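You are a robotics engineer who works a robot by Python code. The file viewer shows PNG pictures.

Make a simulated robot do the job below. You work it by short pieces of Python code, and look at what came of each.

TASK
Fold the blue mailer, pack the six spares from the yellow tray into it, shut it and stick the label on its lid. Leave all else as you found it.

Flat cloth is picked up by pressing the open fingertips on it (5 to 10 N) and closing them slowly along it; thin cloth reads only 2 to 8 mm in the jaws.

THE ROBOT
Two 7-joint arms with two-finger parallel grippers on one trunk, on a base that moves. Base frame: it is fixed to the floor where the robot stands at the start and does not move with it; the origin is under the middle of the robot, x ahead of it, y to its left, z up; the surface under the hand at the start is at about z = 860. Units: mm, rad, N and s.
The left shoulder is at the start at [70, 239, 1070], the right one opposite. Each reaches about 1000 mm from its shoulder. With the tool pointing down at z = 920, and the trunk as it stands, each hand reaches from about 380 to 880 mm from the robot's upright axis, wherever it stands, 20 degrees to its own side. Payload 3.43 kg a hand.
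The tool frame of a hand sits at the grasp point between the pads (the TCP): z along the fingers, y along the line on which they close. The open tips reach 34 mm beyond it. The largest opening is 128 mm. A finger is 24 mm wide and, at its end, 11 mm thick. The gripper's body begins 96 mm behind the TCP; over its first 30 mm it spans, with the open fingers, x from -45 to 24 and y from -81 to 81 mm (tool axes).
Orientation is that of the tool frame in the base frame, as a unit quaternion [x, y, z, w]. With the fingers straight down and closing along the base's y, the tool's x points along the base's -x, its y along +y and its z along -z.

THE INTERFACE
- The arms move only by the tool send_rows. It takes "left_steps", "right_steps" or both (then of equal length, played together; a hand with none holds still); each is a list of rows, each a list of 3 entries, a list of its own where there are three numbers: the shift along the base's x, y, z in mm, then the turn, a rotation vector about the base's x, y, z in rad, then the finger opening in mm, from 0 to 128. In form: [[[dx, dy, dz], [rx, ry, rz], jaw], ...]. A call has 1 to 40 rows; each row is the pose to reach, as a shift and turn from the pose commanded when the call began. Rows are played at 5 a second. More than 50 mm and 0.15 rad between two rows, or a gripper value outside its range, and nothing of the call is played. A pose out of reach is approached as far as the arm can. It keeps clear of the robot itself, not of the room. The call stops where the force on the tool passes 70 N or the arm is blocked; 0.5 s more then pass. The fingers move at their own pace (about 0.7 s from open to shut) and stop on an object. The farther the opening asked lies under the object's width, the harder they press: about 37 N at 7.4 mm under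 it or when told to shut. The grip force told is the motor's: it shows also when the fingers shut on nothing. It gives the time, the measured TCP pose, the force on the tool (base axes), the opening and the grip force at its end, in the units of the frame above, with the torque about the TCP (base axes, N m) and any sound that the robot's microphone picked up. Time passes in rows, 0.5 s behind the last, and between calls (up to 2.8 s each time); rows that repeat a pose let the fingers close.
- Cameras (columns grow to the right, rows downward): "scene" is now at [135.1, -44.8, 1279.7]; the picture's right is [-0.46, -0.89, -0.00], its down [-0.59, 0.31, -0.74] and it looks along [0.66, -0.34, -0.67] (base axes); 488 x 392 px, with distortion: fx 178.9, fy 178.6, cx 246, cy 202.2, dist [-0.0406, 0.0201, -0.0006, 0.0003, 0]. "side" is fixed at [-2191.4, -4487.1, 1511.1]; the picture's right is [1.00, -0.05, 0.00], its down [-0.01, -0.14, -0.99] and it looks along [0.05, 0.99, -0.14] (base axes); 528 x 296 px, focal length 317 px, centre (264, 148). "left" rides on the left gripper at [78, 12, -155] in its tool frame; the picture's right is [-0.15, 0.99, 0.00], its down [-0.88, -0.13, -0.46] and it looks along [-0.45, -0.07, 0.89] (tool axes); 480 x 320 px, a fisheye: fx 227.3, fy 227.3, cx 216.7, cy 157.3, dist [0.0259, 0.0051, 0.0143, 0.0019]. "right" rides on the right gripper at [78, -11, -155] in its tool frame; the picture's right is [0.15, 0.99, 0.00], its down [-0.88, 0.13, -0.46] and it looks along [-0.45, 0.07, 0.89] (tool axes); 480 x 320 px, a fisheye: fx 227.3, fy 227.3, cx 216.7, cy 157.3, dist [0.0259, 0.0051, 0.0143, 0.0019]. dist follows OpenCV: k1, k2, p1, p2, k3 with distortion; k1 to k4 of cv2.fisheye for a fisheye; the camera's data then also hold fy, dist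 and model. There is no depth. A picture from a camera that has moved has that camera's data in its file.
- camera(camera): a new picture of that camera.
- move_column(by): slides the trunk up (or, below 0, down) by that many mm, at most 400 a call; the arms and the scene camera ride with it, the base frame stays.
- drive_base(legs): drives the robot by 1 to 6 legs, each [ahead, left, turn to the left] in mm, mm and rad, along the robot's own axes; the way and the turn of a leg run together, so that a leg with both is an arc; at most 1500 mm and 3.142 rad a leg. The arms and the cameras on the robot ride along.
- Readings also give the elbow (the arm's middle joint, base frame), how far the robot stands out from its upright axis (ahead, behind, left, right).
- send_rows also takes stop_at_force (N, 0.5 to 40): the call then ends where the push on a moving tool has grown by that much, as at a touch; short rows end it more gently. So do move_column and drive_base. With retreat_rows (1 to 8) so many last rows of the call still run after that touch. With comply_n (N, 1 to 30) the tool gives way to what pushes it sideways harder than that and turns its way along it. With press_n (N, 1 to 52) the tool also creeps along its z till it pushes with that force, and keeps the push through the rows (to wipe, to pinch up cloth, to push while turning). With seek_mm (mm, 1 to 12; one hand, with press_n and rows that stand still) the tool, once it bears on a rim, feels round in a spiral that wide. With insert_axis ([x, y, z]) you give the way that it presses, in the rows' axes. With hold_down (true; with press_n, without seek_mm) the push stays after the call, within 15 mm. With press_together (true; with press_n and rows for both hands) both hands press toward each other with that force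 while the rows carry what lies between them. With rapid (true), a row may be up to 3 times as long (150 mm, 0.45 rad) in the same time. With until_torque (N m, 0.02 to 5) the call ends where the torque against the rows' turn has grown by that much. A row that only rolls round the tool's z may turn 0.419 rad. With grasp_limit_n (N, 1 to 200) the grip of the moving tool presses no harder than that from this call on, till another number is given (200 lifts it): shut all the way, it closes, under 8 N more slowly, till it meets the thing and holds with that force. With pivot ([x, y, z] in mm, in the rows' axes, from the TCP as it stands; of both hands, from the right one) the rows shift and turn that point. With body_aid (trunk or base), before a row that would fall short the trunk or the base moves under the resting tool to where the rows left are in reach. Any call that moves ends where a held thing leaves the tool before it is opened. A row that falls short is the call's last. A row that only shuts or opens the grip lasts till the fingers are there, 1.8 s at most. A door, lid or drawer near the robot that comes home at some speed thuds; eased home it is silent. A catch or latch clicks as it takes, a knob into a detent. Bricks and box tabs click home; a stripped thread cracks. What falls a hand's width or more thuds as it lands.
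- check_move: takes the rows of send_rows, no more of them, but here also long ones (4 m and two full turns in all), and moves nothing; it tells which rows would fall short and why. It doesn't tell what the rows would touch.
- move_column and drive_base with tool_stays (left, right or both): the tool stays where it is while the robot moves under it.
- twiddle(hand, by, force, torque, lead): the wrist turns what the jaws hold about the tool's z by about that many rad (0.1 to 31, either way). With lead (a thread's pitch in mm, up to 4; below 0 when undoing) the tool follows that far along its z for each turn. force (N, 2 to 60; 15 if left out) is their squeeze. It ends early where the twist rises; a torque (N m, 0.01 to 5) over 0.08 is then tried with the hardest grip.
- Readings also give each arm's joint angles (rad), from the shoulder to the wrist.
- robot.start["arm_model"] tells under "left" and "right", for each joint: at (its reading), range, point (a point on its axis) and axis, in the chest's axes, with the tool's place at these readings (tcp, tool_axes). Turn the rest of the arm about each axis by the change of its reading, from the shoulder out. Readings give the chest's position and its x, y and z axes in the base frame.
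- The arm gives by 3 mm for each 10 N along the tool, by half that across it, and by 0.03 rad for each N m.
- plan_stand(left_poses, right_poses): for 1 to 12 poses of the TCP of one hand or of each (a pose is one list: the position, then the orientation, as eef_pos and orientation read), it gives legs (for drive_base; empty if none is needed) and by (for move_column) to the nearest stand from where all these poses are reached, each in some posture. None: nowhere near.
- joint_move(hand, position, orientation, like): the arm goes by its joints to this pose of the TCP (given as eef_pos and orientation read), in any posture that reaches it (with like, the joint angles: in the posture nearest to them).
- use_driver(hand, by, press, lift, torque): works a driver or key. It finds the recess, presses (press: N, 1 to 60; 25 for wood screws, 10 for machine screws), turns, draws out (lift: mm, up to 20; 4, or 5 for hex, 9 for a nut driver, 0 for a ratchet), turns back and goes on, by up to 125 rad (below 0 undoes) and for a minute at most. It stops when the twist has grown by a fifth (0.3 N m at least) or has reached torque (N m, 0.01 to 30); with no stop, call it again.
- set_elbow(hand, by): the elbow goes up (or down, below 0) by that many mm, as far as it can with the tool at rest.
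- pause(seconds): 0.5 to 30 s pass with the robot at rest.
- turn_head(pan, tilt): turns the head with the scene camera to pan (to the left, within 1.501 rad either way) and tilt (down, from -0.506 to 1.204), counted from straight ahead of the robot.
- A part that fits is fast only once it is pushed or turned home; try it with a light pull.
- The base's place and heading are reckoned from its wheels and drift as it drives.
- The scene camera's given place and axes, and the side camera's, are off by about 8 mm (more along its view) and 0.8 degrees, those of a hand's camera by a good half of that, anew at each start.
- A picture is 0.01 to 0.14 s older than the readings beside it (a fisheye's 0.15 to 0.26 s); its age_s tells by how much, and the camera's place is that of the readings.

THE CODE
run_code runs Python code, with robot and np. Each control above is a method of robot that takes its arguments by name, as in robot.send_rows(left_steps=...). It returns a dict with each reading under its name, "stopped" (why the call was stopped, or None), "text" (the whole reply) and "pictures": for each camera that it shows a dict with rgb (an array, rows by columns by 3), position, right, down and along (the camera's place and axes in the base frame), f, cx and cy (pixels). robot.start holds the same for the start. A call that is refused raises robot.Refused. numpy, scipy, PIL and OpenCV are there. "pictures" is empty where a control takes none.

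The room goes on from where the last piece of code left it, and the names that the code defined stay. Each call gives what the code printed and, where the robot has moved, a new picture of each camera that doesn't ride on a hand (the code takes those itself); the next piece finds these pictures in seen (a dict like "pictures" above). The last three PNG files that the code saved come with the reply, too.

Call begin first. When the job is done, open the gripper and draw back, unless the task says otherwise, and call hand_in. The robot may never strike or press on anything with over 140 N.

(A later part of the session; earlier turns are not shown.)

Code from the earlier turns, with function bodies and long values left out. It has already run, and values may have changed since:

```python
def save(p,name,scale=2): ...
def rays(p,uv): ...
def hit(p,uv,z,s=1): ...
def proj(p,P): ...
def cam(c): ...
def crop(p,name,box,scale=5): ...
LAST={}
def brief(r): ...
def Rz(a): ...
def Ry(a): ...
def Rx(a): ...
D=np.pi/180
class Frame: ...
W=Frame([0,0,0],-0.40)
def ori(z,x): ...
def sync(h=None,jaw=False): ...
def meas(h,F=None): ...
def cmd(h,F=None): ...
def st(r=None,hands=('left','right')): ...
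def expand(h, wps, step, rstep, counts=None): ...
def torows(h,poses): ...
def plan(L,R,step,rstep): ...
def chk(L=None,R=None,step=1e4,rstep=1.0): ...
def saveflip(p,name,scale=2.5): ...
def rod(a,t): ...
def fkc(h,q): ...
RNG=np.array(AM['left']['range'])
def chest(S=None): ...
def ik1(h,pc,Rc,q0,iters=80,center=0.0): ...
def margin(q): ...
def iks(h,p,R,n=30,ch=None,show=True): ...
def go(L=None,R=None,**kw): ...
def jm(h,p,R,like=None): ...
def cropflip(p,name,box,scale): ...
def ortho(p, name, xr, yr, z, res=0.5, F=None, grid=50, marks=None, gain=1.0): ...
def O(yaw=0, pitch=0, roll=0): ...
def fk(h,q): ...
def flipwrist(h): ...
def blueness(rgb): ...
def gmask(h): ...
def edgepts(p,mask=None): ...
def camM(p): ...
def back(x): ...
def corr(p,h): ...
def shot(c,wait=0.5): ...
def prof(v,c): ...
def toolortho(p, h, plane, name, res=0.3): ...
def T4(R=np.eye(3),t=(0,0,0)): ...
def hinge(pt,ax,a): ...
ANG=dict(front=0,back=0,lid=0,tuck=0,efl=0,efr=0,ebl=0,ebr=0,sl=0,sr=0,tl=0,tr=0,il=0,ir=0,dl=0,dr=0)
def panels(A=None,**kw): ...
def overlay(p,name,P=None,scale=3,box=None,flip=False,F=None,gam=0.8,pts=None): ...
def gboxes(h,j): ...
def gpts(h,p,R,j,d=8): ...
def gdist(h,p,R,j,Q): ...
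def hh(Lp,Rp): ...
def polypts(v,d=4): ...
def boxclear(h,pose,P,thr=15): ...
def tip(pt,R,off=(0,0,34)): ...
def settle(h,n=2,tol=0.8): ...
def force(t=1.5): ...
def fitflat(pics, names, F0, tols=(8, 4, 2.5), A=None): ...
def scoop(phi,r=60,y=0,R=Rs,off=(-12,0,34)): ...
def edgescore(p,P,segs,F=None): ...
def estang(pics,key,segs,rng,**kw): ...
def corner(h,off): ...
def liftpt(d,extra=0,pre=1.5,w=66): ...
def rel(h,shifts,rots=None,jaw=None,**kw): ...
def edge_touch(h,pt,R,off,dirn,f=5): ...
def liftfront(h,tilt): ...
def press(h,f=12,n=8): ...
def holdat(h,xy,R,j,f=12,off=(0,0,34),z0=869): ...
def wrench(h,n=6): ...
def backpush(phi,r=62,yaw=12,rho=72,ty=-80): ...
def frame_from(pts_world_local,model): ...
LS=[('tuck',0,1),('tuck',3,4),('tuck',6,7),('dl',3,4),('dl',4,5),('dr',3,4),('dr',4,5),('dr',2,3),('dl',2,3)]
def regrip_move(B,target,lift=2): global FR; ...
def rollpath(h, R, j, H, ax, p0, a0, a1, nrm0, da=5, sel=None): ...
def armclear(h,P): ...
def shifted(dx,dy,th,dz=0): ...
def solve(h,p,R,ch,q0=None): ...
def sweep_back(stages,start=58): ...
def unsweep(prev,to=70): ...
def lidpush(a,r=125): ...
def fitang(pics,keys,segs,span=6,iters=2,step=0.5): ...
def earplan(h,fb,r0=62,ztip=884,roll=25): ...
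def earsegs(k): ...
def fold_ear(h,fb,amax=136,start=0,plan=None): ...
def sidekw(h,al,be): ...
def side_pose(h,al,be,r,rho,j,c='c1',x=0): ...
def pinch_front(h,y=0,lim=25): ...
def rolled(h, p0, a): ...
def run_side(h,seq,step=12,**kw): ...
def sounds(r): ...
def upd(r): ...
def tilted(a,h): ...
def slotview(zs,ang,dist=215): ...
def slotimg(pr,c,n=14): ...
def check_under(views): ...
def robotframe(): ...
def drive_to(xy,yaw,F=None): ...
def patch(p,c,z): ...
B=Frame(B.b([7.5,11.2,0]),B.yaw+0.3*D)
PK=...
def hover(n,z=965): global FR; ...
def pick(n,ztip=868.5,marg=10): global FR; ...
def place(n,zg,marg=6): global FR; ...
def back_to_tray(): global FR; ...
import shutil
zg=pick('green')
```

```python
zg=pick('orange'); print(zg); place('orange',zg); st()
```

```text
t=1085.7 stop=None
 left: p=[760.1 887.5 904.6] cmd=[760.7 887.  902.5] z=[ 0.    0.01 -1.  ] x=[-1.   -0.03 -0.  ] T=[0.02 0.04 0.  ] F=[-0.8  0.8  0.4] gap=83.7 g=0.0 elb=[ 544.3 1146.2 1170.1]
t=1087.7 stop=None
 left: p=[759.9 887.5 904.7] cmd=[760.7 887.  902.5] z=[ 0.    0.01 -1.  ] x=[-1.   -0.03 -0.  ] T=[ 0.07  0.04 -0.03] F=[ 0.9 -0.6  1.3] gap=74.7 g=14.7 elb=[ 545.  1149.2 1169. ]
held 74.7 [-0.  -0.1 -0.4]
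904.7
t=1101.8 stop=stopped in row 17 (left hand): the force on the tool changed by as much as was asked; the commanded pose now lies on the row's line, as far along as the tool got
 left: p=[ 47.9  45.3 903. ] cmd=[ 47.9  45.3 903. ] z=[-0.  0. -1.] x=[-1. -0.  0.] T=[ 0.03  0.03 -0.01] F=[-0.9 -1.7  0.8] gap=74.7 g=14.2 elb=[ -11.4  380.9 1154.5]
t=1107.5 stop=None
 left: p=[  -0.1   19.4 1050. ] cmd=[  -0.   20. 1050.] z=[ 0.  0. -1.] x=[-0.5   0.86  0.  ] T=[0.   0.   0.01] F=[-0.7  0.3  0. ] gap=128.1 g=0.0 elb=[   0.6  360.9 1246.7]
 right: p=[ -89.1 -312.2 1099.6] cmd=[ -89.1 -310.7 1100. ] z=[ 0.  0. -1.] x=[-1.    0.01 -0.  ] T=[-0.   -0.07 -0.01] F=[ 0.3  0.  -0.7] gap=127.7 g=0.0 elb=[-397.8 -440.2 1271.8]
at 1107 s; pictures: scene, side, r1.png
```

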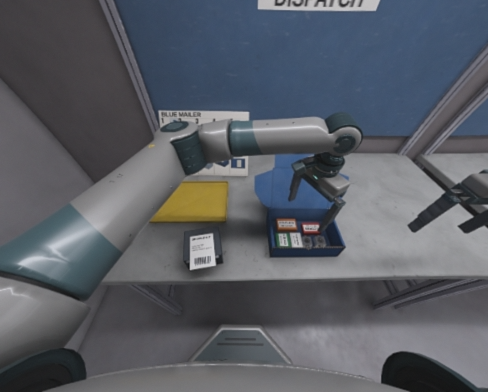

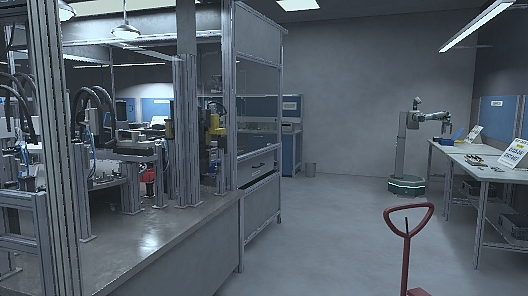

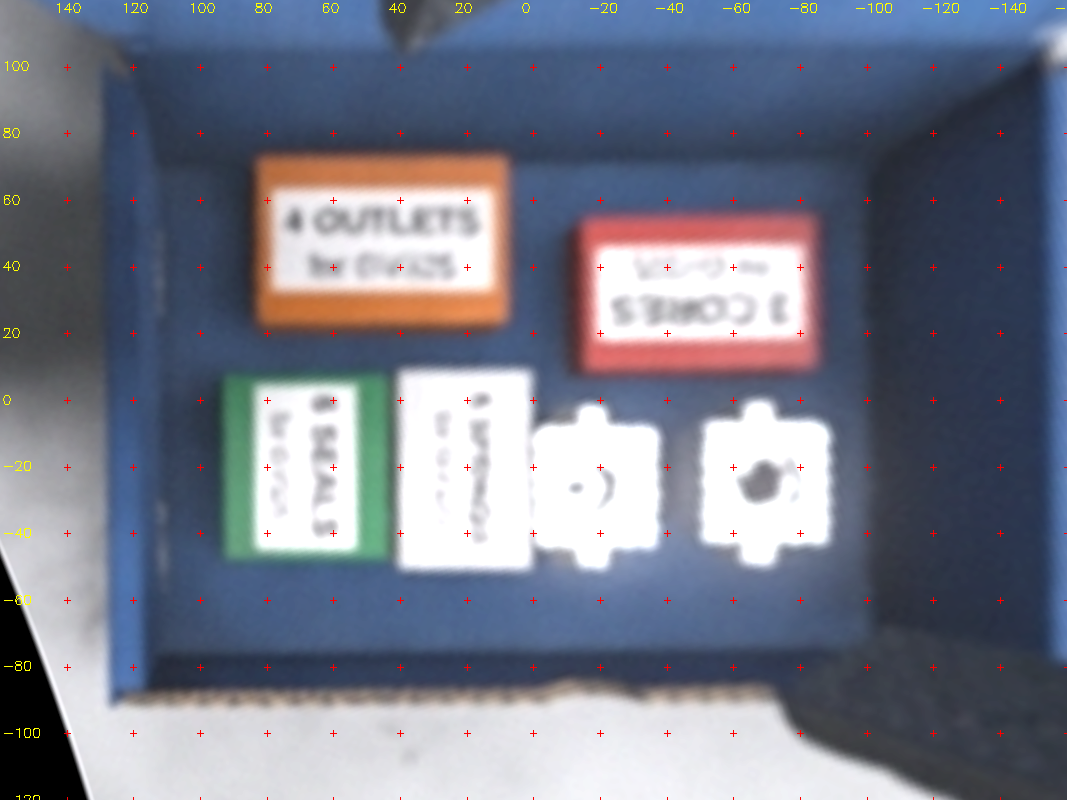

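```python
FR=W
go(L=[([640,600,1100],O(0),128),([640,780,1100],O(0),128)],quiet=True); sync('left')
pa=shot('left')
ortho(pa,'r1.png',(460,980),(640,1060),866,res=0.5,grid=50,gain=1.2)
go(L=[([540,770,1020],O(0),128)],quiet=True); sync('left')
pb=shot('left')
overlay(pb,'r2.png',None,scale=2.5)
overlay(pa,'r3.png',None,scale=2.5)
st()
```

```text
t=1113.3 stop=None
 left: p=[ 541.   768.  1021.8] cmd=[ 540.9  768.  1021.7] z=[-0.  0. -1.] x=[-1.  0.  0.] T=[0.04 0.04 0.  ] F=[ 0.5  0.3 -0.1] gap=128.1 g=0.0 elb=[ 593.2 1100.9 1222.2]
 right: p=[ 560.    98.8 1099.7] cmd=[ 560.  100. 1100.] z=[ 0.  0. -1.] x=[-1.  0. -0.] T=[-0.03  0.01 -0.02] F=[-0.3  0.1 -0.9] gap=127.7 g=0.0 elb=[ 251.   -31.5 1273. ]
at 1113 s; pictures: scene, side, r1.png, r2.png, r3.png
```

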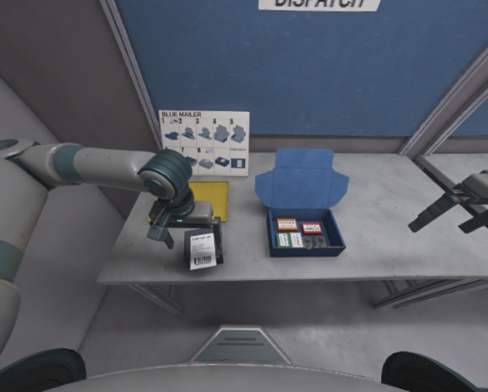

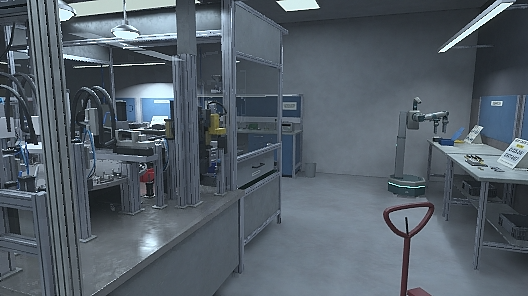

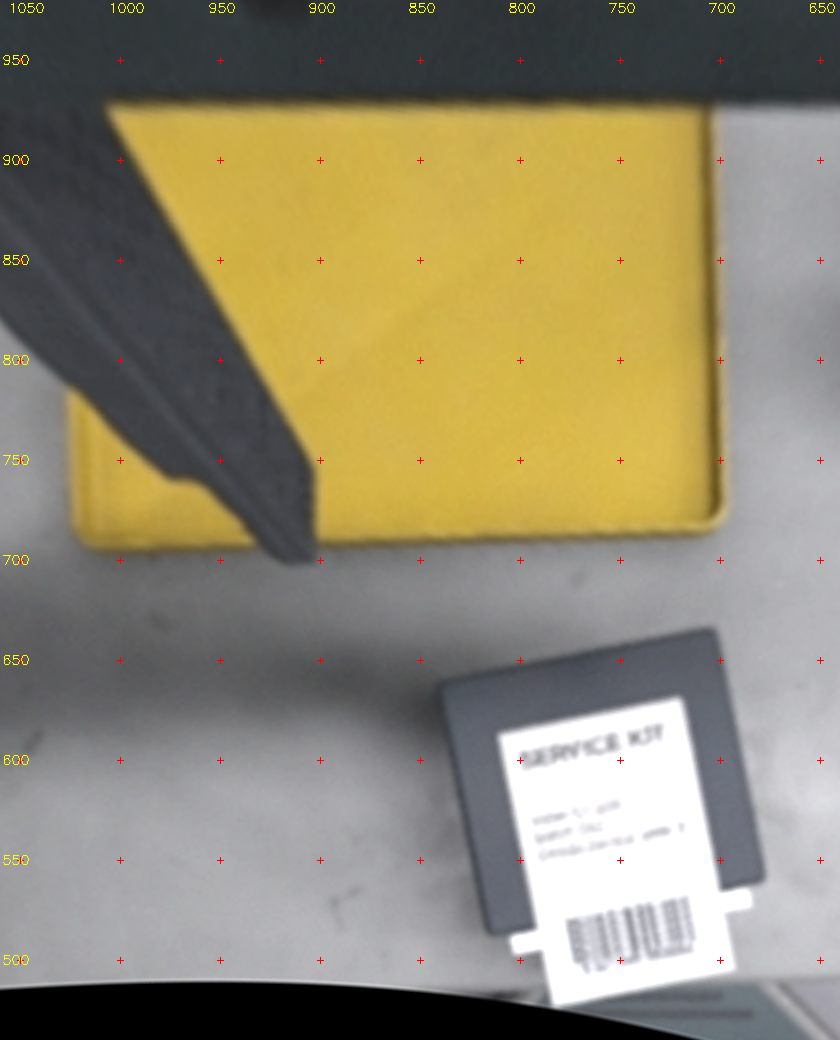

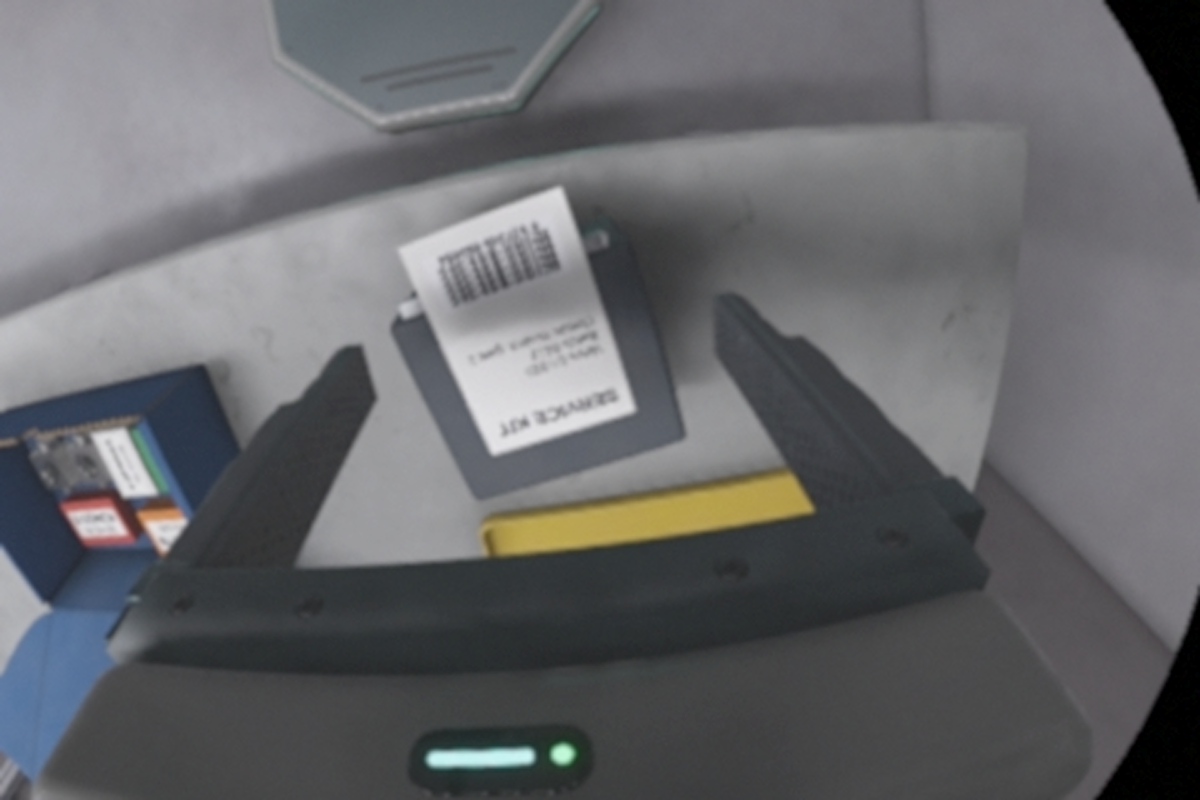

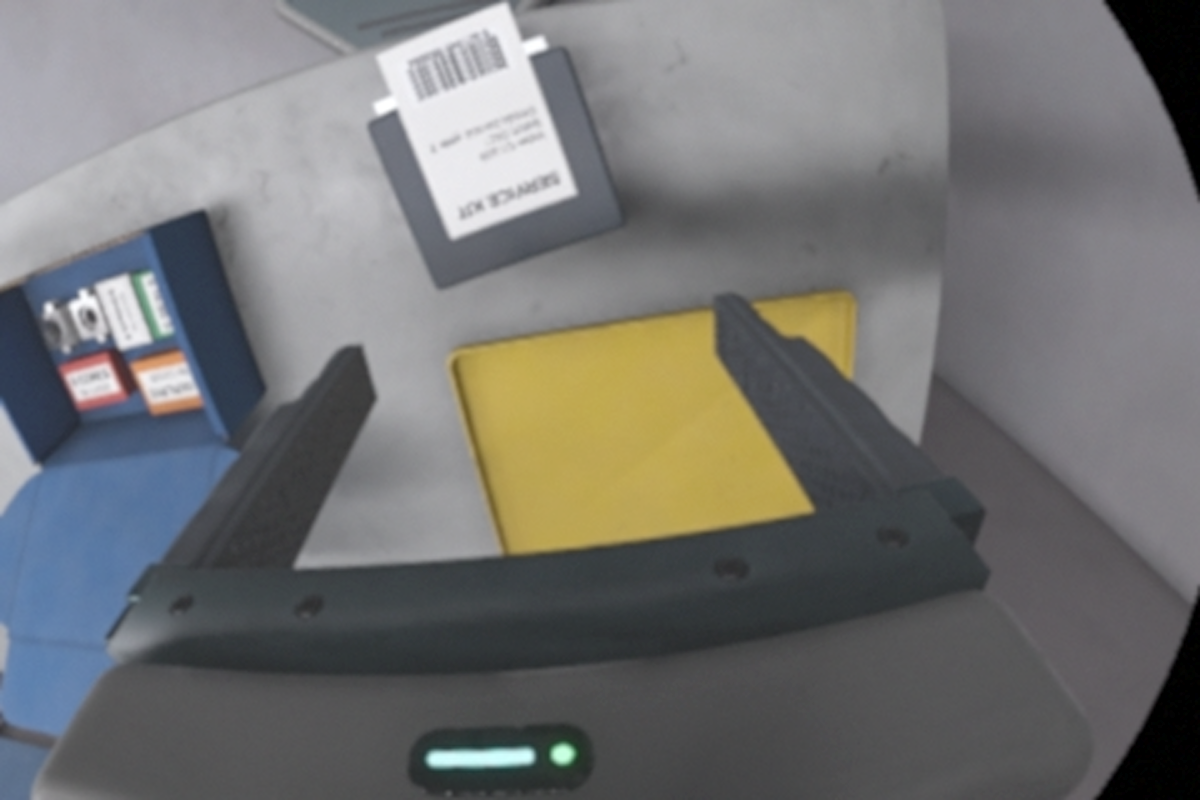

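```python
LABPICS=[pa,pb]
go(L=[([560,760,1120],O(-45),128)],quiet=True); sync('left')
FR=B
HG=np.array([80.0,0,936.4]); YC=109.8; LL=154.8
def rn(ph): return np.array([-np.cos(ph*D),0,np.sin(ph*D)]),np.array([-np.sin(ph*D),0,-np.cos(ph*D)])
def flappose(h,ph,th,rt=102,wg=38):
    s=1 if h=='left' else -1; r,n=rn(ph); f=np.array([0,s,0])*np.cos(th*D)+n*np.sin(th*D)
    R=ori(-r,f); return tip(HG+[0,s*YC,0]+r*rt+f*wg,R),R
def tuckpose(ph,th,d=42,yt=-72,cam=-1):
    r,n=rn(ph); t=r*np.cos(th*D)+n*np.sin(th*D)
    R=ori(np.array([0,1.,0]),cam*t); return tip(HG+r*LL+t*d+[0,yt,0],R),R
def lidP(ph,th=0,tk=0): return panels(back=89.4,lid=180-89.4-ph,dl=th,dr=th,tuck=tk)
print(RNG.T); print(chest(),LAST['left_joint angles'],LAST['right_joint angles'])
seq=[(123,0,160),(123,0,102),(105,0,102),(90,0,102),(90,30,102),(90,60,102),(90,97,102),(70,97,102),(50,97,102),(31,97,102),(31,97,160)]
for dx in (0,-80,-160):
  for dz in (0,-100):
    ch=shifted(dx,-223,0.008,dz); print('dx',dx,'dz',dz)
    for h in ('left','right'):
        q=None; out=[]
        for ph,th,rt in seq:
            q,e,pts=solve(h,*flappose(h,ph,th,rt),ch,q); out.append('%.2f(%d)%s'%(margin(q).min(),margin(q).argmin(),'!' if e>3e-3 else ''))
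        print(' ',h,' '.join(out))
        if h=='right':
            out=[]
            for ph,th in ((31,0),(15,0),(31,45),(31,90)):
                q,e,pts=solve(h,*tuckpose(ph,th),ch,q); out.append('%.2f(%d)%s'%(margin(q).min(),margin(q).argmin(),'!' if e>3e-3 else ''))
            print('   tuck',' '.join(out),np.round(pts[3]))
```

```text
[[-1.2 -0.4 -2.6  0.  -2.9 -2.  -3. ]
 [ 3.   2.6  2.6  2.5  2.9  2.   3. ]]
(array([ 395.8,  521.8, 1268.6]), array([[ 0.9,  0.4,  0. ],
       [-0.4,  0.9, -0. ],
       [-0. ,  0. ,  1. ]])) [1.621, 0.597, -1.321, 2.368, 1.805, -1.738, 1.018] [1.442, 1.587, -1.237, 2.089, 1.672, -1.74, 0.508]
dx 0 dz 0
  left 0.02(5) 0.15(5) 0.48(5) 0.64(3) 0.58(3) 0.54(3) 0.52(2) 0.16(3) 0.02(3)! 0.02(3)! 0.02(3)!
  right 0.02(5) 0.15(5) 0.47(5) 0.63(3) 0.57(3) 0.53(3) 0.52(2) 0.15(3) 0.02(3)! 0.02(2)! 0.02(3)!
   tuck 0.02(2) 0.10(2) 0.23(2) 0.17(4) [-189. -586. 1184.]
dx 0 dz -100
  left 0.02(5)! 0.14(2) 0.12(2) 0.07(2) 0.02(2) 0.02(2) 0.02(2) 0.02(2) 0.02(3)! 0.02(3)! 0.02(3)!
  right 0.02(5)! 0.15(2) 0.13(2) 0.07(2) 0.02(2) 0.02(2) 0.02(2) 0.02(2) 0.02(3)! 0.02(3)! 0.02(3)!
   tuck 0.02(2) 0.10(2) 0.21(3) 0.14(4) [-212. -608. 1137.]
dx -80 dz 0
  left 0.03(5)! 0.03(5)! 0.31(5) 0.53(5) 0.56(5) 0.59(5) 0.62(5) 0.40(3) 0.12(3) 0.05(3) 0.02(3)!
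  right 0.02(5)! 0.02(5)! 0.02(3)! 0.02(1)! 0.02(2)! 0.02(2)! 0.02(1)! 0.02(1)! 0.02(1)! 0.02(1)! 0.02(1)!
   tuck 0.02(2)! 0.02(2)! 0.02(2)! 0.02(2)! [ -74. -185. 1280.]
dx -80 dz -100
  left 0.05(5)! 0.06(5)! 0.34(5) 0.48(2) 0.40(2) 0.31(2) 0.21(2) 0.02(2) 0.02(2) 0.02(3)! 0.02(3)!
  right 0.02(5)! 0.02(3)! 0.02(3)! 0.02(3)! 0.02(3)! 0.02(1)! 0.02(1)! 0.02(0)! 0.02(1)! 0.02(1)! 0.02(1)!
   tuck 0.02(2)! 0.02(2)! 0.02(2)! 0.02(2)! [ -88. -184. 1280.]
dx -160 dz 0
  left 0.02(5)! 0.02(5)! 0.15(5) 0.35(5) 0.34(5) 0.34(5) 0.34(5) 0.50(5) 0.34(3) 0.25(3) 0.08(3)
  right 0.02(5)! 0.02(3)! 0.02(3)! 0.02(3)! 0.02(3)! 0.02(3)! 0.02(3)! 0.02(3)! 0.02(3)! 0.02(2)! 0.02(2)!
   tuck 0.02(4)! 0.02(4)! 0.02(4)! 0.02(4)! [-242. -425. 1086.]
dx -160 dz -100
  left 0.03(5)! 0.05(5)! 0.02(5)! 0.02(3)! 0.02(3)! 0.02(3)! 0.02(3)! 0.02(3)! 0.02(6)! 0.02(2)! 0.02(2)!
  right 0.02(5)! 0.02(5)! 0.02(5)! 0.02(3)! 0.02(3)! 0.02(3)! 0.02(3)! 0.02(3)! 0.02(5)! 0.02(2)! 0.02(2)!
   tuck 0.02(4)! 0.02(4)! 0.02(4)! 0.02(4)! [-252. -454. 1002.]
at 1115 s; pictures: scene, side
```

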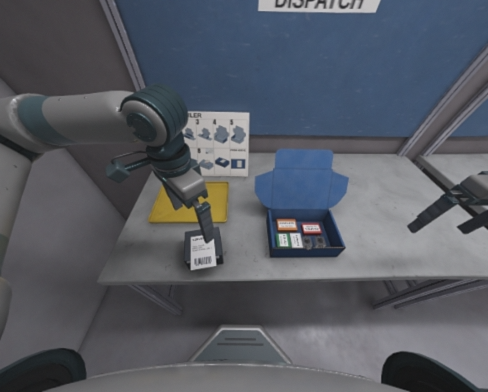

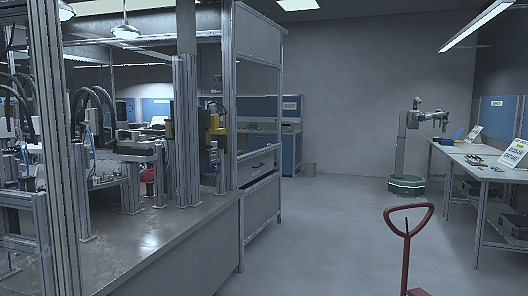

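```python
def sidelid(ph,r_=96,yt=-135,cam=1):
    r,n=rn(ph); R=ori(np.array([0,1.,0]),cam*r); return tip(HG+r*r_+[0,yt,0],R),R
seq=[(97,0,160),(97,0,102),(90,0,102),(90,30,102),(90,60,102),(90,97,102),(70,97,102),(50,97,102),(31,97,102),(31,97,160)]
def tr(h,poses,ch,q):
    out=[]
    for ps in poses:
        q,e,pts=solve(h,*ps[:2],ch,q); out.append('%.2f(%d)%s'%(margin(q).min(),margin(q).argmin(),'!' if e>3e-3 else ''))
    return ' '.join(out),q,pts
for dx,dz in ((-100,0),(-140,0),(-100,60),(-140,60),(-60,120),(-180,0)):
    ch=shifted(dx,-223,0.008,dz); print('dx',dx,'dz',dz)
    s,q,_=tr('right',[([-100,-250,1100],O(0)),([0,-250,1100],O(45)),([50,-200,1100],O(90))]+[flappose('right',*a) for a in seq],ch,None); print(' R',s)
    s,q,pts=tr('right',[([-120,-200,1060],ori([.6,.6,-.5],[0,0,1]))]+[tuckpose(*a) for a in ((31,0),(15,0),(31,45),(31,90))],ch,q); print('  tuck',s,np.round(pts[3]))
    for cam in (1,-1):
        print('  cam',cam,end=' ')
        for q in iks('right',*tuckpose(31,45,cam=cam),ch=ch,show=False,n=20)[:2]:
            print(np.round(q,1),tr('right',[tuckpose(*a,cam=cam) for a in ((31,0),(15,0),(31,45),(31,90))],ch,q)[0])
    for q in iks('right',*sidelid(95),ch=ch,show=False,n=20)[:2]:
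        print('  side',np.round(q,1),tr('right',[sidelid(a) for a in (123,95,60)],ch,q)[0])
```

```text
dx -100 dz 0
 R 0.20(5) 0.18(5) 0.19(5) 0.10(5) 0.17(5) 0.24(5) 0.22(5) 0.21(5) 0.19(5) 0.29(5) 0.16(3) 0.08(3) 0.02(3)!
  tuck 0.02(3)! 0.02(4)! 0.02(4)! 0.09(4) 0.27(4) [-344. -541. 1027.]
  cam 1 [ 1.2  1.  -1.9  1.9  0.3  0.7  2.1] 0.21(6) 0.54(6) 0.65(3) 0.75(3)
[ 0.3  0.6 -0.3  1.9  2.1 -1.2  0.1] 0.61(3) 0.63(3) 0.65(3) 0.68(5)
  cam -1 [ 1.   1.  -1.5  1.9 -0.   0.7 -0.8] 0.61(3) 0.63(3) 0.65(3) 0.75(3)
[ 0.6  0.9 -0.9  1.9 -0.5  0.8 -0.3] 0.61(3) 0.63(3) 0.65(3) 0.75(3)
  side [ 1.   0.7 -1.2  1.2 -0.3  1.2 -1.7] 0.69(5) 0.82(5) 0.74(6)
  side [ 0.7  0.5 -0.4  1.2 -0.9  1.4 -1.3] 0.51(5) 0.59(5) 0.61(5)
dx -140 dz 0
 R 0.19(5) 0.19(5) 0.20(5) 0.12(5) 0.19(5) 0.26(5) 0.24(5) 0.23(5) 0.21(5) 0.34(5) 0.27(3) 0.18(3) 0.02(3)
  tuck 0.02(6) 0.02(4)! 0.02(4)! 0.07(4) 0.25(4) [-356. -524. 1028.]
  cam 1 [ 0.3  0.5 -0.3  1.7  2.1 -1.2  0.1] 0.69(4) 0.73(4) 0.77(5) 0.63(5)
[ 1.3  0.9 -1.9  1.7  0.3  0.8  2.2] 0.16(6) 0.49(6) 0.68(2) 0.88(3)
  cam -1 [ 1.   0.9 -1.5  1.7 -0.   0.8 -0.7] 0.73(3) 0.75(3) 0.77(3) 0.88(3)
[ 0.6  0.9 -1.   1.7 -0.5  0.9 -0.3] 0.73(3) 0.75(3) 0.77(3) 0.88(3)
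  side [ 1.1  0.6 -1.2  0.9 -0.3  1.3 -1.7] 0.48(3) 0.71(5) 0.73(6)
  side [ 0.8  0.5 -0.5  0.9 -0.9  1.5 -1.4] 0.38(5) 0.52(5) 0.57(5)
dx -100 dz 60
 R 0.29(5) 0.30(5) 0.31(5) 0.21(5) 0.28(5) 0.35(5) 0.34(5) 0.32(5) 0.29(5) 0.38(5) 0.21(3) 0.19(3) 0.03(3)
  tuck 0.02(3)! 0.02(4)! 0.02(4) 0.13(4) 0.31(4) [-354. -518. 1054.]
  cam 1 [ 0.2  0.5 -0.3  1.7  2.1 -1.2 -0. ] 0.68(4) 0.73(4) 0.77(3) 0.64(5)
[ 1.2  0.9 -1.9  1.7  0.3  0.8  2. ] 0.32(6) 0.52(2) 0.65(2) 0.86(2)
  cam -1 [ 0.9  0.9 -1.5  1.7 -0.   0.8 -0.9] 0.72(3) 0.76(3) 0.77(3) 0.89(3)
[ 0.5  0.8 -0.9  1.7 -0.6  0.9 -0.4] 0.72(3) 0.76(3) 0.77(3) 0.89(3)
  side [ 1.   0.7 -1.2  1.  -0.3  1.3 -1.8] 0.58(5) 0.75(5) 0.65(6)
  side [ 0.7  0.5 -0.4  1.  -0.9  1.5 -1.5] 0.44(5) 0.54(5) 0.57(5)
dx -140 dz 60
 R 0.29(5) 0.30(5) 0.32(5) 0.22(5) 0.29(5) 0.37(5) 0.35(5) 0.33(5) 0.31(5) 0.43(5) 0.32(3) 0.28(3) 0.11(3)
  tuck 0.02(6) 0.02(4)! 0.02(4)! 0.12(4) 0.30(4) [-364. -499. 1055.]
  cam 1 [ 0.3  0.5 -0.3  1.6  2.1 -1.3 -0.1] 0.70(4) 0.74(4) 0.72(5) 0.60(5)
[ 1.2  0.9 -1.9  1.6  0.3  0.9  2.1] 0.26(6) 0.53(2) 0.65(2) 0.86(2)
  cam -1 [ 0.9  0.9 -1.5  1.6 -0.   0.8 -0.8] 0.84(3) 0.88(3) 0.89(3) 1.02(3)
[ 0.6  0.8 -0.9  1.6 -0.5  0.9 -0.4] 0.84(3) 0.88(3) 0.89(3) 0.94(5)
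  side [ 1.   0.6 -1.2  0.8 -0.3  1.4 -1.8] 0.03(3)! 0.02(3)! 0.02(3)!
  side [ 0.8  0.4 -0.5  0.8 -1.   1.6 -1.5] 0.02(3)! 0.02(3)! 0.02(3)!
dx -60 dz 120
 R 0.22(3) 0.41(5) 0.42(5) 0.32(5) 0.40(5) 0.46(5) 0.44(5) 0.41(5) 0.37(5) 0.38(3) 0.19(3) 0.22(5) 0.03(5)
  tuck 0.02(6) 0.02(4)! 0.02(4) 0.13(4) 0.31(4) [-344. -513. 1092.]
  cam 1 [ 0.1  0.5 -0.3  1.7  2.1 -1.2 -0.2] 0.67(4) 0.72(4) 0.77(5) 0.64(5)
[ 1.2  0.9 -2.2  1.7  0.5  0.9  1.7] 0.21(2) 0.29(2) 0.41(2) 0.62(2)
  cam -1 [ 0.7  0.9 -1.5  1.7 -0.1  0.8 -1. ] 0.73(3) 0.81(3) 0.80(3) 0.92(3)
[ 0.3  0.8 -0.9  1.7 -0.6  0.9 -0.5] 0.73(3) 0.81(3) 0.80(3) 0.92(3)
  side [ 0.8  0.7 -1.2  1.1 -0.3  1.2 -1.8] 0.61(5) 0.76(5) 0.56(6)
  side [ 0.6  0.5 -0.4  1.1 -1.   1.5 -1.5] 0.45(5) 0.54(5) 0.56(5)
dx -180 dz 0
 R 0.19(5) 0.20(5) 0.22(5) 0.14(5) 0.21(5) 0.28(5) 0.26(5) 0.25(5) 0.23(5) 0.38(5) 0.39(3) 0.28(3) 0.12(3)
  tuck 0.02(6) 0.02(4)! 0.02(4)! 0.06(4) 0.24(4) [-367. -504. 1031.]
  cam 1 [ 0.4  0.5 -0.3  1.6  2.1 -1.3  0.1] 0.70(4) 0.75(4) 0.71(5) 0.59(5)
[ 1.3  0.9 -1.9  1.6  0.3  0.9  2.2] 0.11(6) 0.43(6) 0.67(2) 0.88(2)
  cam -1 [ 1.1  0.9 -1.5  1.6 -0.   0.8 -0.7] 0.83(2) 0.88(3) 0.91(3) 1.02(3)
[ 0.7  0.8 -1.   1.6 -0.5  0.9 -0.3] 0.87(3) 0.88(3) 0.91(3) 0.95(5)
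  side [ 1.2  0.5 -1.3  0.6 -0.3  1.5 -1.7] 0.02(3)! 0.02(3)! 0.02(3)!
  side [ 1.   0.4 -0.5  0.6 -1.   1.6 -1.5] 0.02(3)! 0.02(3)! 0.02(3)!
at 1115 s; pictures: none, as the robot has not moved
```

```python
FR=W
go(L=[([600,760,1120],O(0),128)],R=[([600,150,1120],O(0),128)],quiet=True); sync()
drive_to((40,411),0)
FR=B
go(R=[([-90,-200,1090],O(0,10),128),([-90,-60,1060],O(0,20),128)],L=[([-120,200,1100],O(0),128),([-120,260,1100],O(0),128)],quiet=True); sync()
pr=shot('right')
overlay(pr,'r1.png',{k:v for k,v in panels().items() if k in ('lid','tuck','dl','dr','tl','tr','front','back')},scale=2.5,flip=True)
ortho(pr,'r2.png',(-120,120),(-160,160),938,res=0.3,grid=20,gain=1.4)
st()
```

```text
None [] [ 39.2 407.5   0. ] -0.397
t=1125.1 stop=None
 left: p=[-120.   260.1 1099.9] cmd=[-120.   259.9 1099.9] z=[ 0.   -0.01 -1.  ] x=[-1.  0. -0.] T=[ 0.03 -0.01 -0.01] F=[ 0.2 -0.1  0.2] gap=128.1 g=0.1 elb=[-258.   563.8 1278.4]
 right: p=[ -90.8  -61.3 1059.1] cmd=[ -90.7  -61.4 1059.2] z=[ 0.35  0.   -0.94] x=[-0.94  0.   -0.35] T=[-0.01  0.02 -0.04] F=[ 0.6 -0.2 -0.2] gap=127.7 g=0.0 elb=[-146.4 -395.9 1248.4]
at 1125 s; pictures: scene, side, r1.png, r2.png
```

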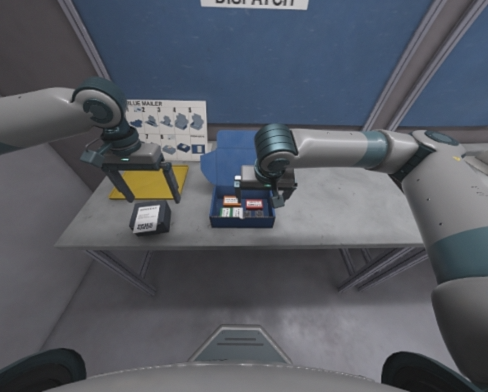

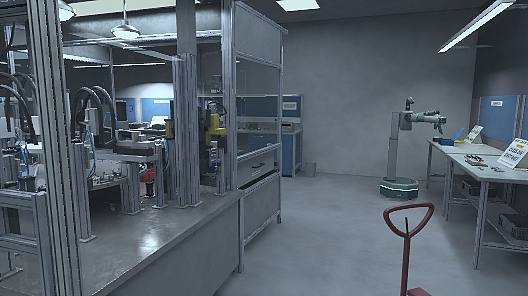

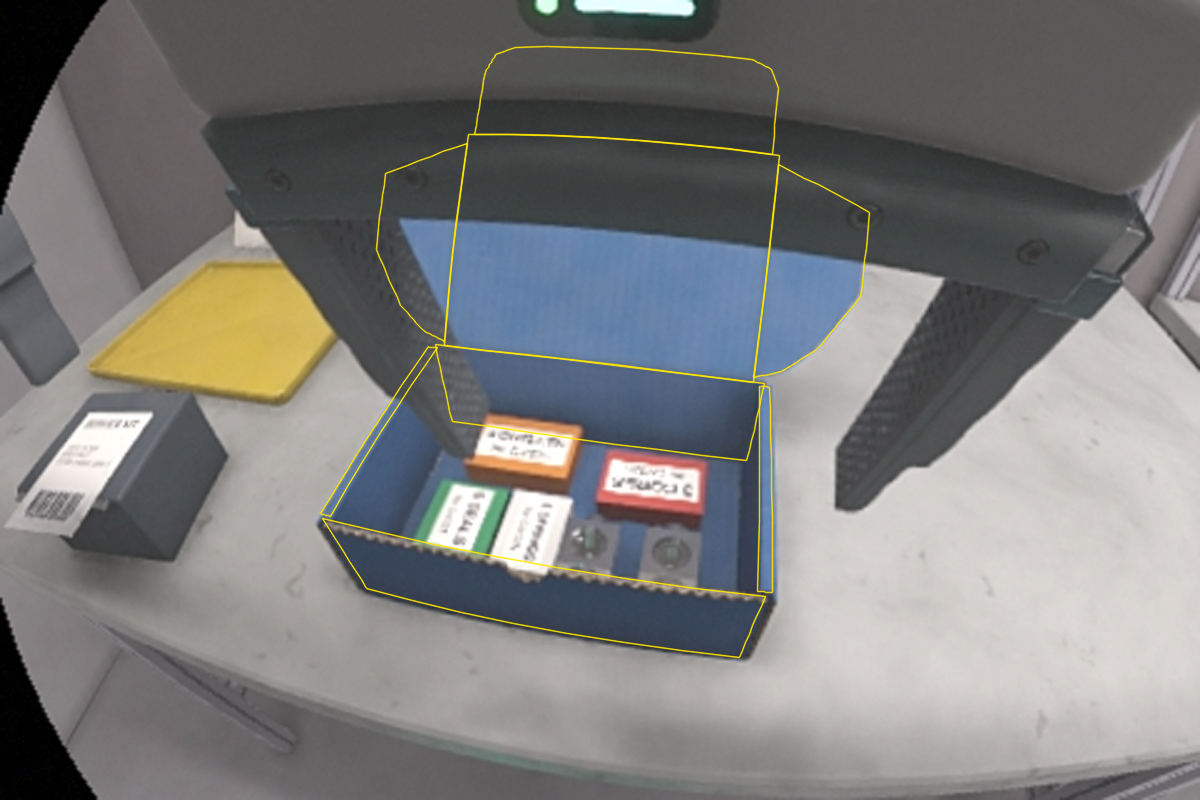

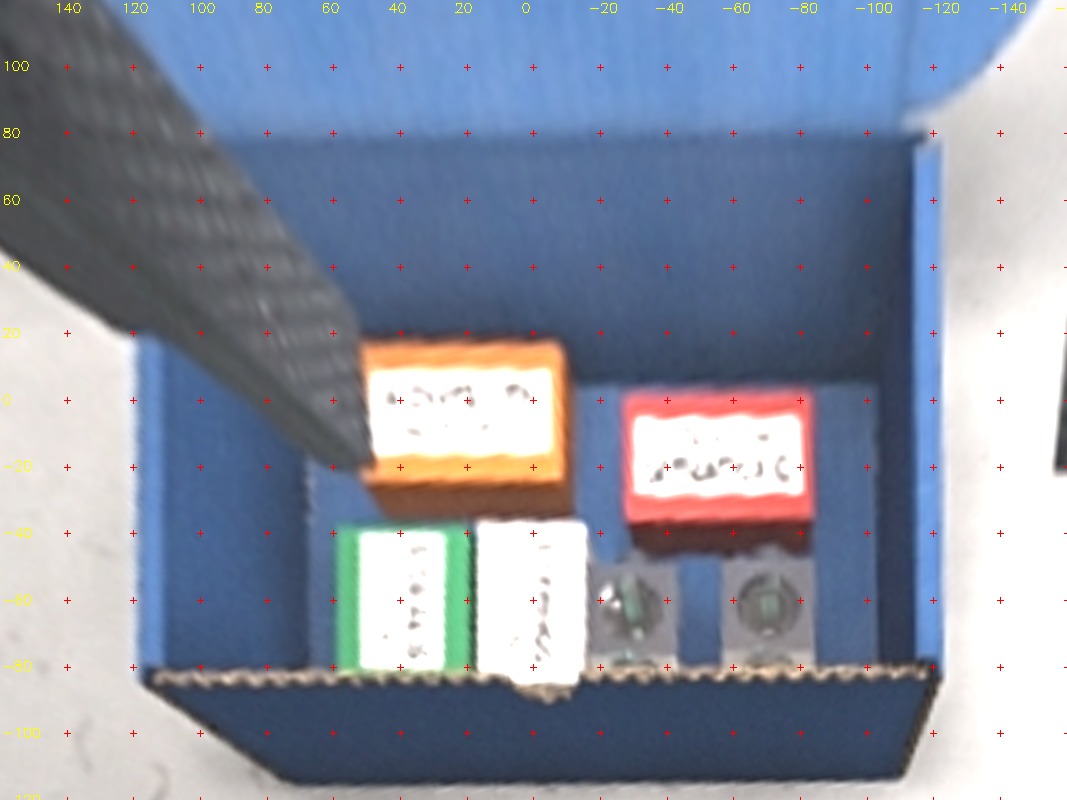

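```python
B=Frame(B.b([-1,-2,0]),B.yaw+0.3*D); FR=B
HG=np.array([81.0,0,936.4])
p1,R1=sidelid(122,yt=-215)
Rm=O(0,0,90)
way=[([-90,-250,1100],O(0),60),([20,-300,1080],Rm,60),(p1+[0,-30,20],R1,60),(p1,R1,60)]
chk(R=way)
go(R=way); sync('right')
pr=shot('right'); ps=shot('scene')
ph=estang([pr,ps],'lid',LS,np.arange(-40,-20,0.5))
overlay(pr,'r1.png',{k:v for k,v in panels(lid=ph).items() if k in ('lid','tuck','dl','dr','tl','tr','front','back')},scale=2.5)
print(LAST['right_joint angles'])
```

```text
every row is in reach
t=1133.9 stop=None
 right: p=[ 131.8 -247.2 1016.7] cmd=[ 131.9 -249.  1017.8] z=[-0.  1. -0.] x=[0.53 0.   0.85] T=[ 0.02 -0.01  0.  ] F=[ 0.2  0.2 -1.7] gap=60.9 g=0.1 elb=[-195.9 -421.3 1096.7]
lid [(-32.5, 66.6), (-34.5, 57.6), (-37.5, 49.5)]
[1.056, 0.496, -0.81, 0.513, 2.482, -1.684, 1.951]
at 1135 s; pictures: scene, side, r1.png
```

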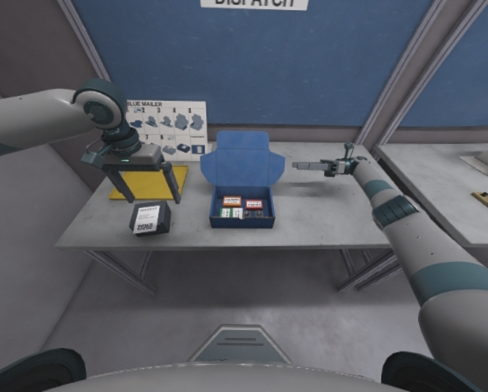

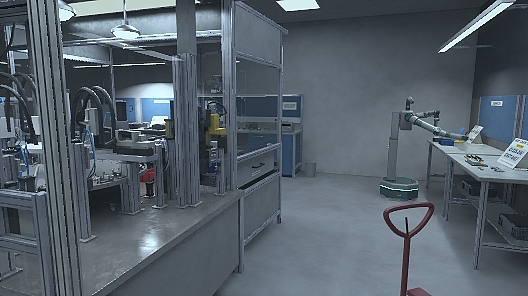

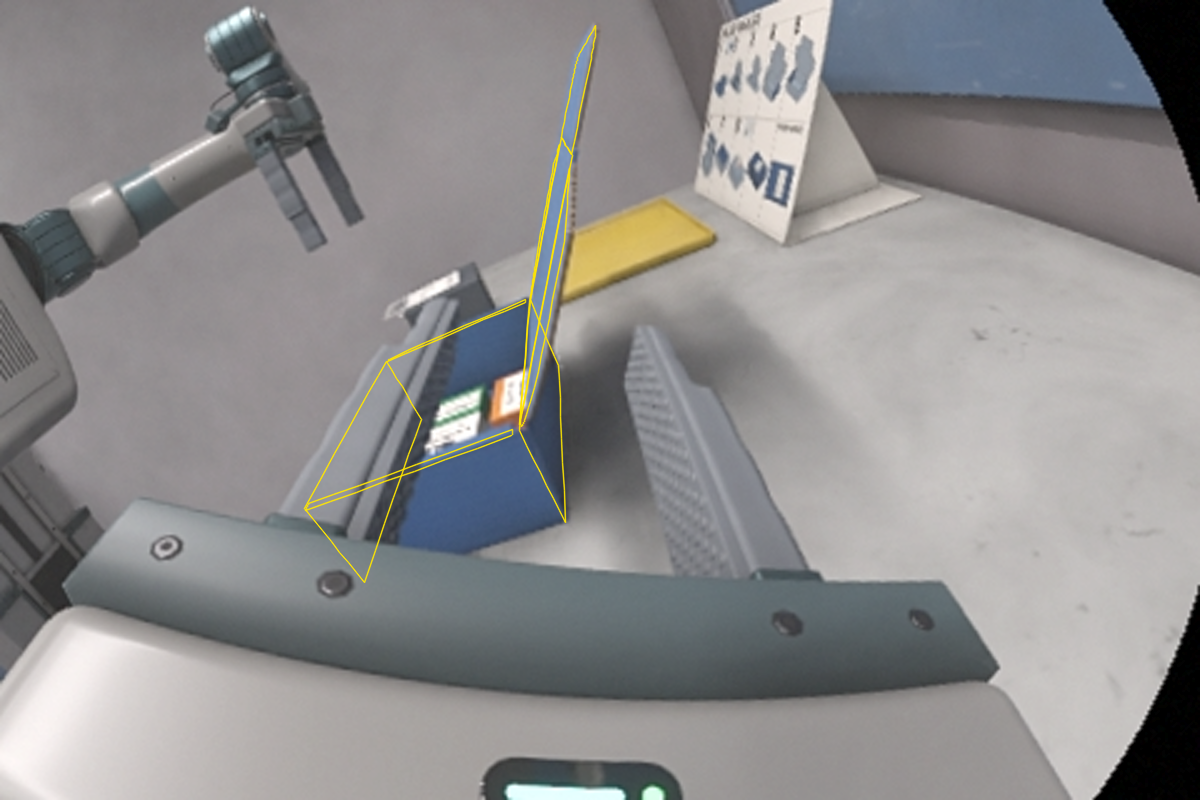

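```python
p,R=sidelid(124,yt=-112)
go(R=[(sidelid(124,yt=-200)[0],R,40)],quiet=True); settle('right',2)
r=go(R=[(p,R,40)],step=10,stop_at_force=4); settle('right',2)
go(R=[(None,None,0)],hold=6,grasp_limit_n=15)
for a in (112,100,88,76,64):
    r=go(R=[sidelid(x,yt=-112) for x in (a+8,a+4,a)],step=8,rstep=0.07,stop_at_force=12)
    if r['stopped']: break
pr=shot('right')
overlay(pr,'r1.png',{k:v for k,v in lidP(a).items() if k in ('lid','tuck','dl','dr','tl','tr','front','back')},scale=2.5)
wrench('right',3)
```

```text
t=1142.2 stop=None
 right: p=[ 132.5 -145.4 1015.8] cmd=[ 134.7 -146.  1016. ] z=[-0.    1.    0.01] x=[ 0.56 -0.01  0.83] T=[-0.01  0.02  0.01] F=[1.1 0.9 0.3] gap=39.4 g=0.0 elb=[-206.5 -403.4 1061.4]
t=1147.3 stop=None
 right: p=[ 134.1 -144.6 1015.9] cmd=[ 134.7 -146.  1016. ] z=[0.01 1.   0.  ] x=[ 0.56 -0.01  0.83] T=[-0.12 -0.29 -0.07] F=[ 0.7 -0.1 -0.3] gap=2.3 g=13.6 elb=[-205.9 -402.8 1065.3]
t=1149.3 stop=None
 right: p=[ 118.6 -145.3 1023.5] cmd=[ 117.  -146.  1025.4] z=[-0.    1.    0.01] x=[ 0.38 -0.01  0.93] T=[-0.19  0.05  0.05] F=[-1.1  0.3 -4.2] gap=2.5 g=13.5 elb=[-222.7 -415.8 1052.3]
t=1150.7 stop=None
 right: p=[  96.3 -147.1 1030. ] cmd=[  97.7 -146.  1030.9] z=[0.   1.   0.01] x=[ 0.18 -0.01  0.98] T=[ 0.14  0.1  -0.02] F=[ 0.5  0.7 -3.2] gap=2.5 g=13.6 elb=[-242.6 -440.9 1041.8]
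t=1152.7 stop=None
 right: p=[  77.9 -145.4 1032.9] cmd=[  77.6 -146.  1032.3] z=[0.   1.   0.01] x=[-0.03 -0.01  1.  ] T=[-0.02  0.14  0.03] F=[ 0.3 -0.8 -3.5] gap=2.5 g=13.5 elb=[-259.9 -448.3 1026.8]
t=1154.6 stop=None
 right: p=[  58.4 -147.  1028.4] cmd=[  57.8 -146.  1029.5] z=[-0.  1.  0.] x=[-0.24 -0.    0.97] T=[0.36 0.2  0.11] F=[-0.7 -1.5 -2.8] gap=2.6 g=13.6 elb=[-276.4 -456.4 1013.2]
t=1156.0 stop=None
 right: p=[  37.4 -145.6 1021.8] cmd=[  38.9 -146.  1022.7] z=[-0.  1.  0.] x=[-0.44 -0.    0.9 ] T=[0.23 0.27 0.12] F=[ 0.2 -1.5 -1.7] gap=2.6 g=13.6 elb=[-293.5 -457.7 1002.9]
right F [ 0.31 -2.21 -1.66] T [0.25 0.24 0.12] line thru [  55.23 -204.44 1103.24]
at 1158 s; pictures: scene, side, r1.png
```

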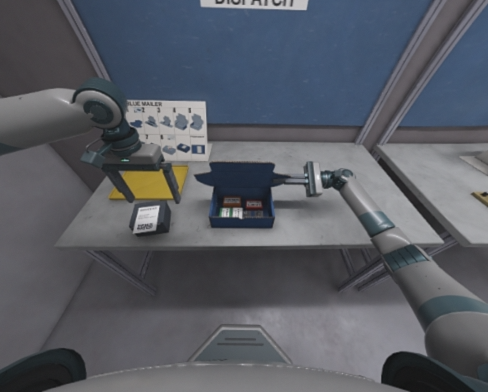

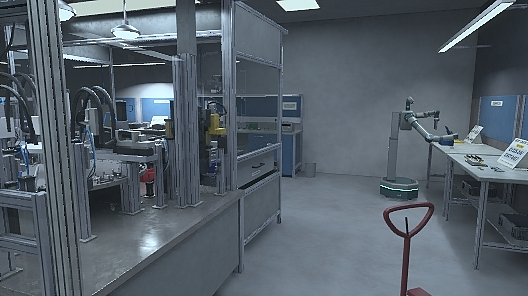

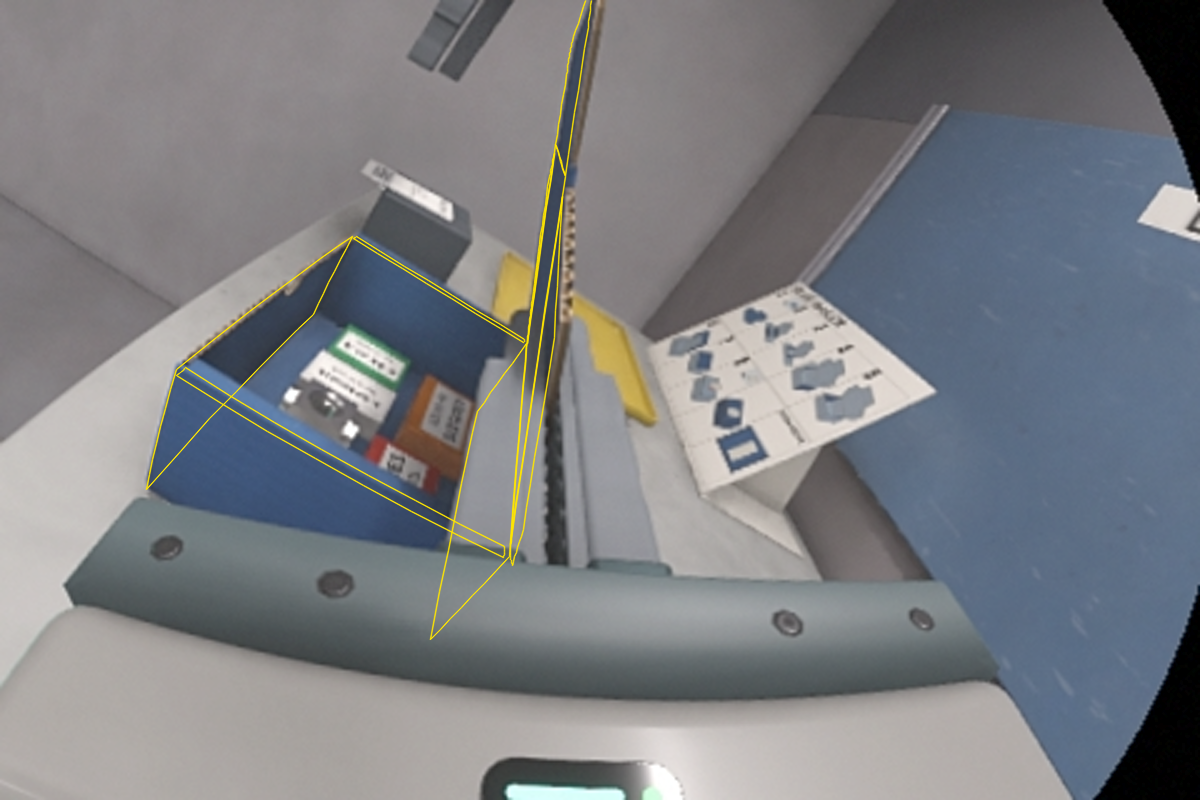

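```python
def hingeM(h,n=3):
    F,T,p=wrench(h,n); M=T+np.cross((p-HG)/1000,F); print('   M about hinge y %.3f'%M[1]); return M[1]
go(R=[sidelid(x,yt=-112) for x in range(68,93,4)],step=8,rstep=0.07,stop_at_force=12,quiet=True)
hingeM('right')
go(R=[(None,None,36)],hold=4,quiet=True)
go(R=[(sidelid(92,yt=-215)[0],None)],step=20,quiet=True); sync('right')
pr=shot('right'); ps=shot('scene')
ph=estang([pr],'lid',LS,np.arange(-15,15,0.5))
overlay(pr,'r1.png',{k:v for k,v in panels(lid=ph).items() if k in ('lid','tuck','dl','dr','tl','tr','front','back')},scale=2.5)
print('phi',180-88.5-ph)
```

```text
right F [-0.1  -0.06 -4.23] T [ 0.   -0.04  0.01] line thru [  75.66 -144.81 1031.72]
   M about hinge y -0.032
lid [(2.0, 28.2), (4.0, 24.7), (11.5, 8.9)]
phi 89.5
at 1166 s; pictures: scene, side, r1.png
```

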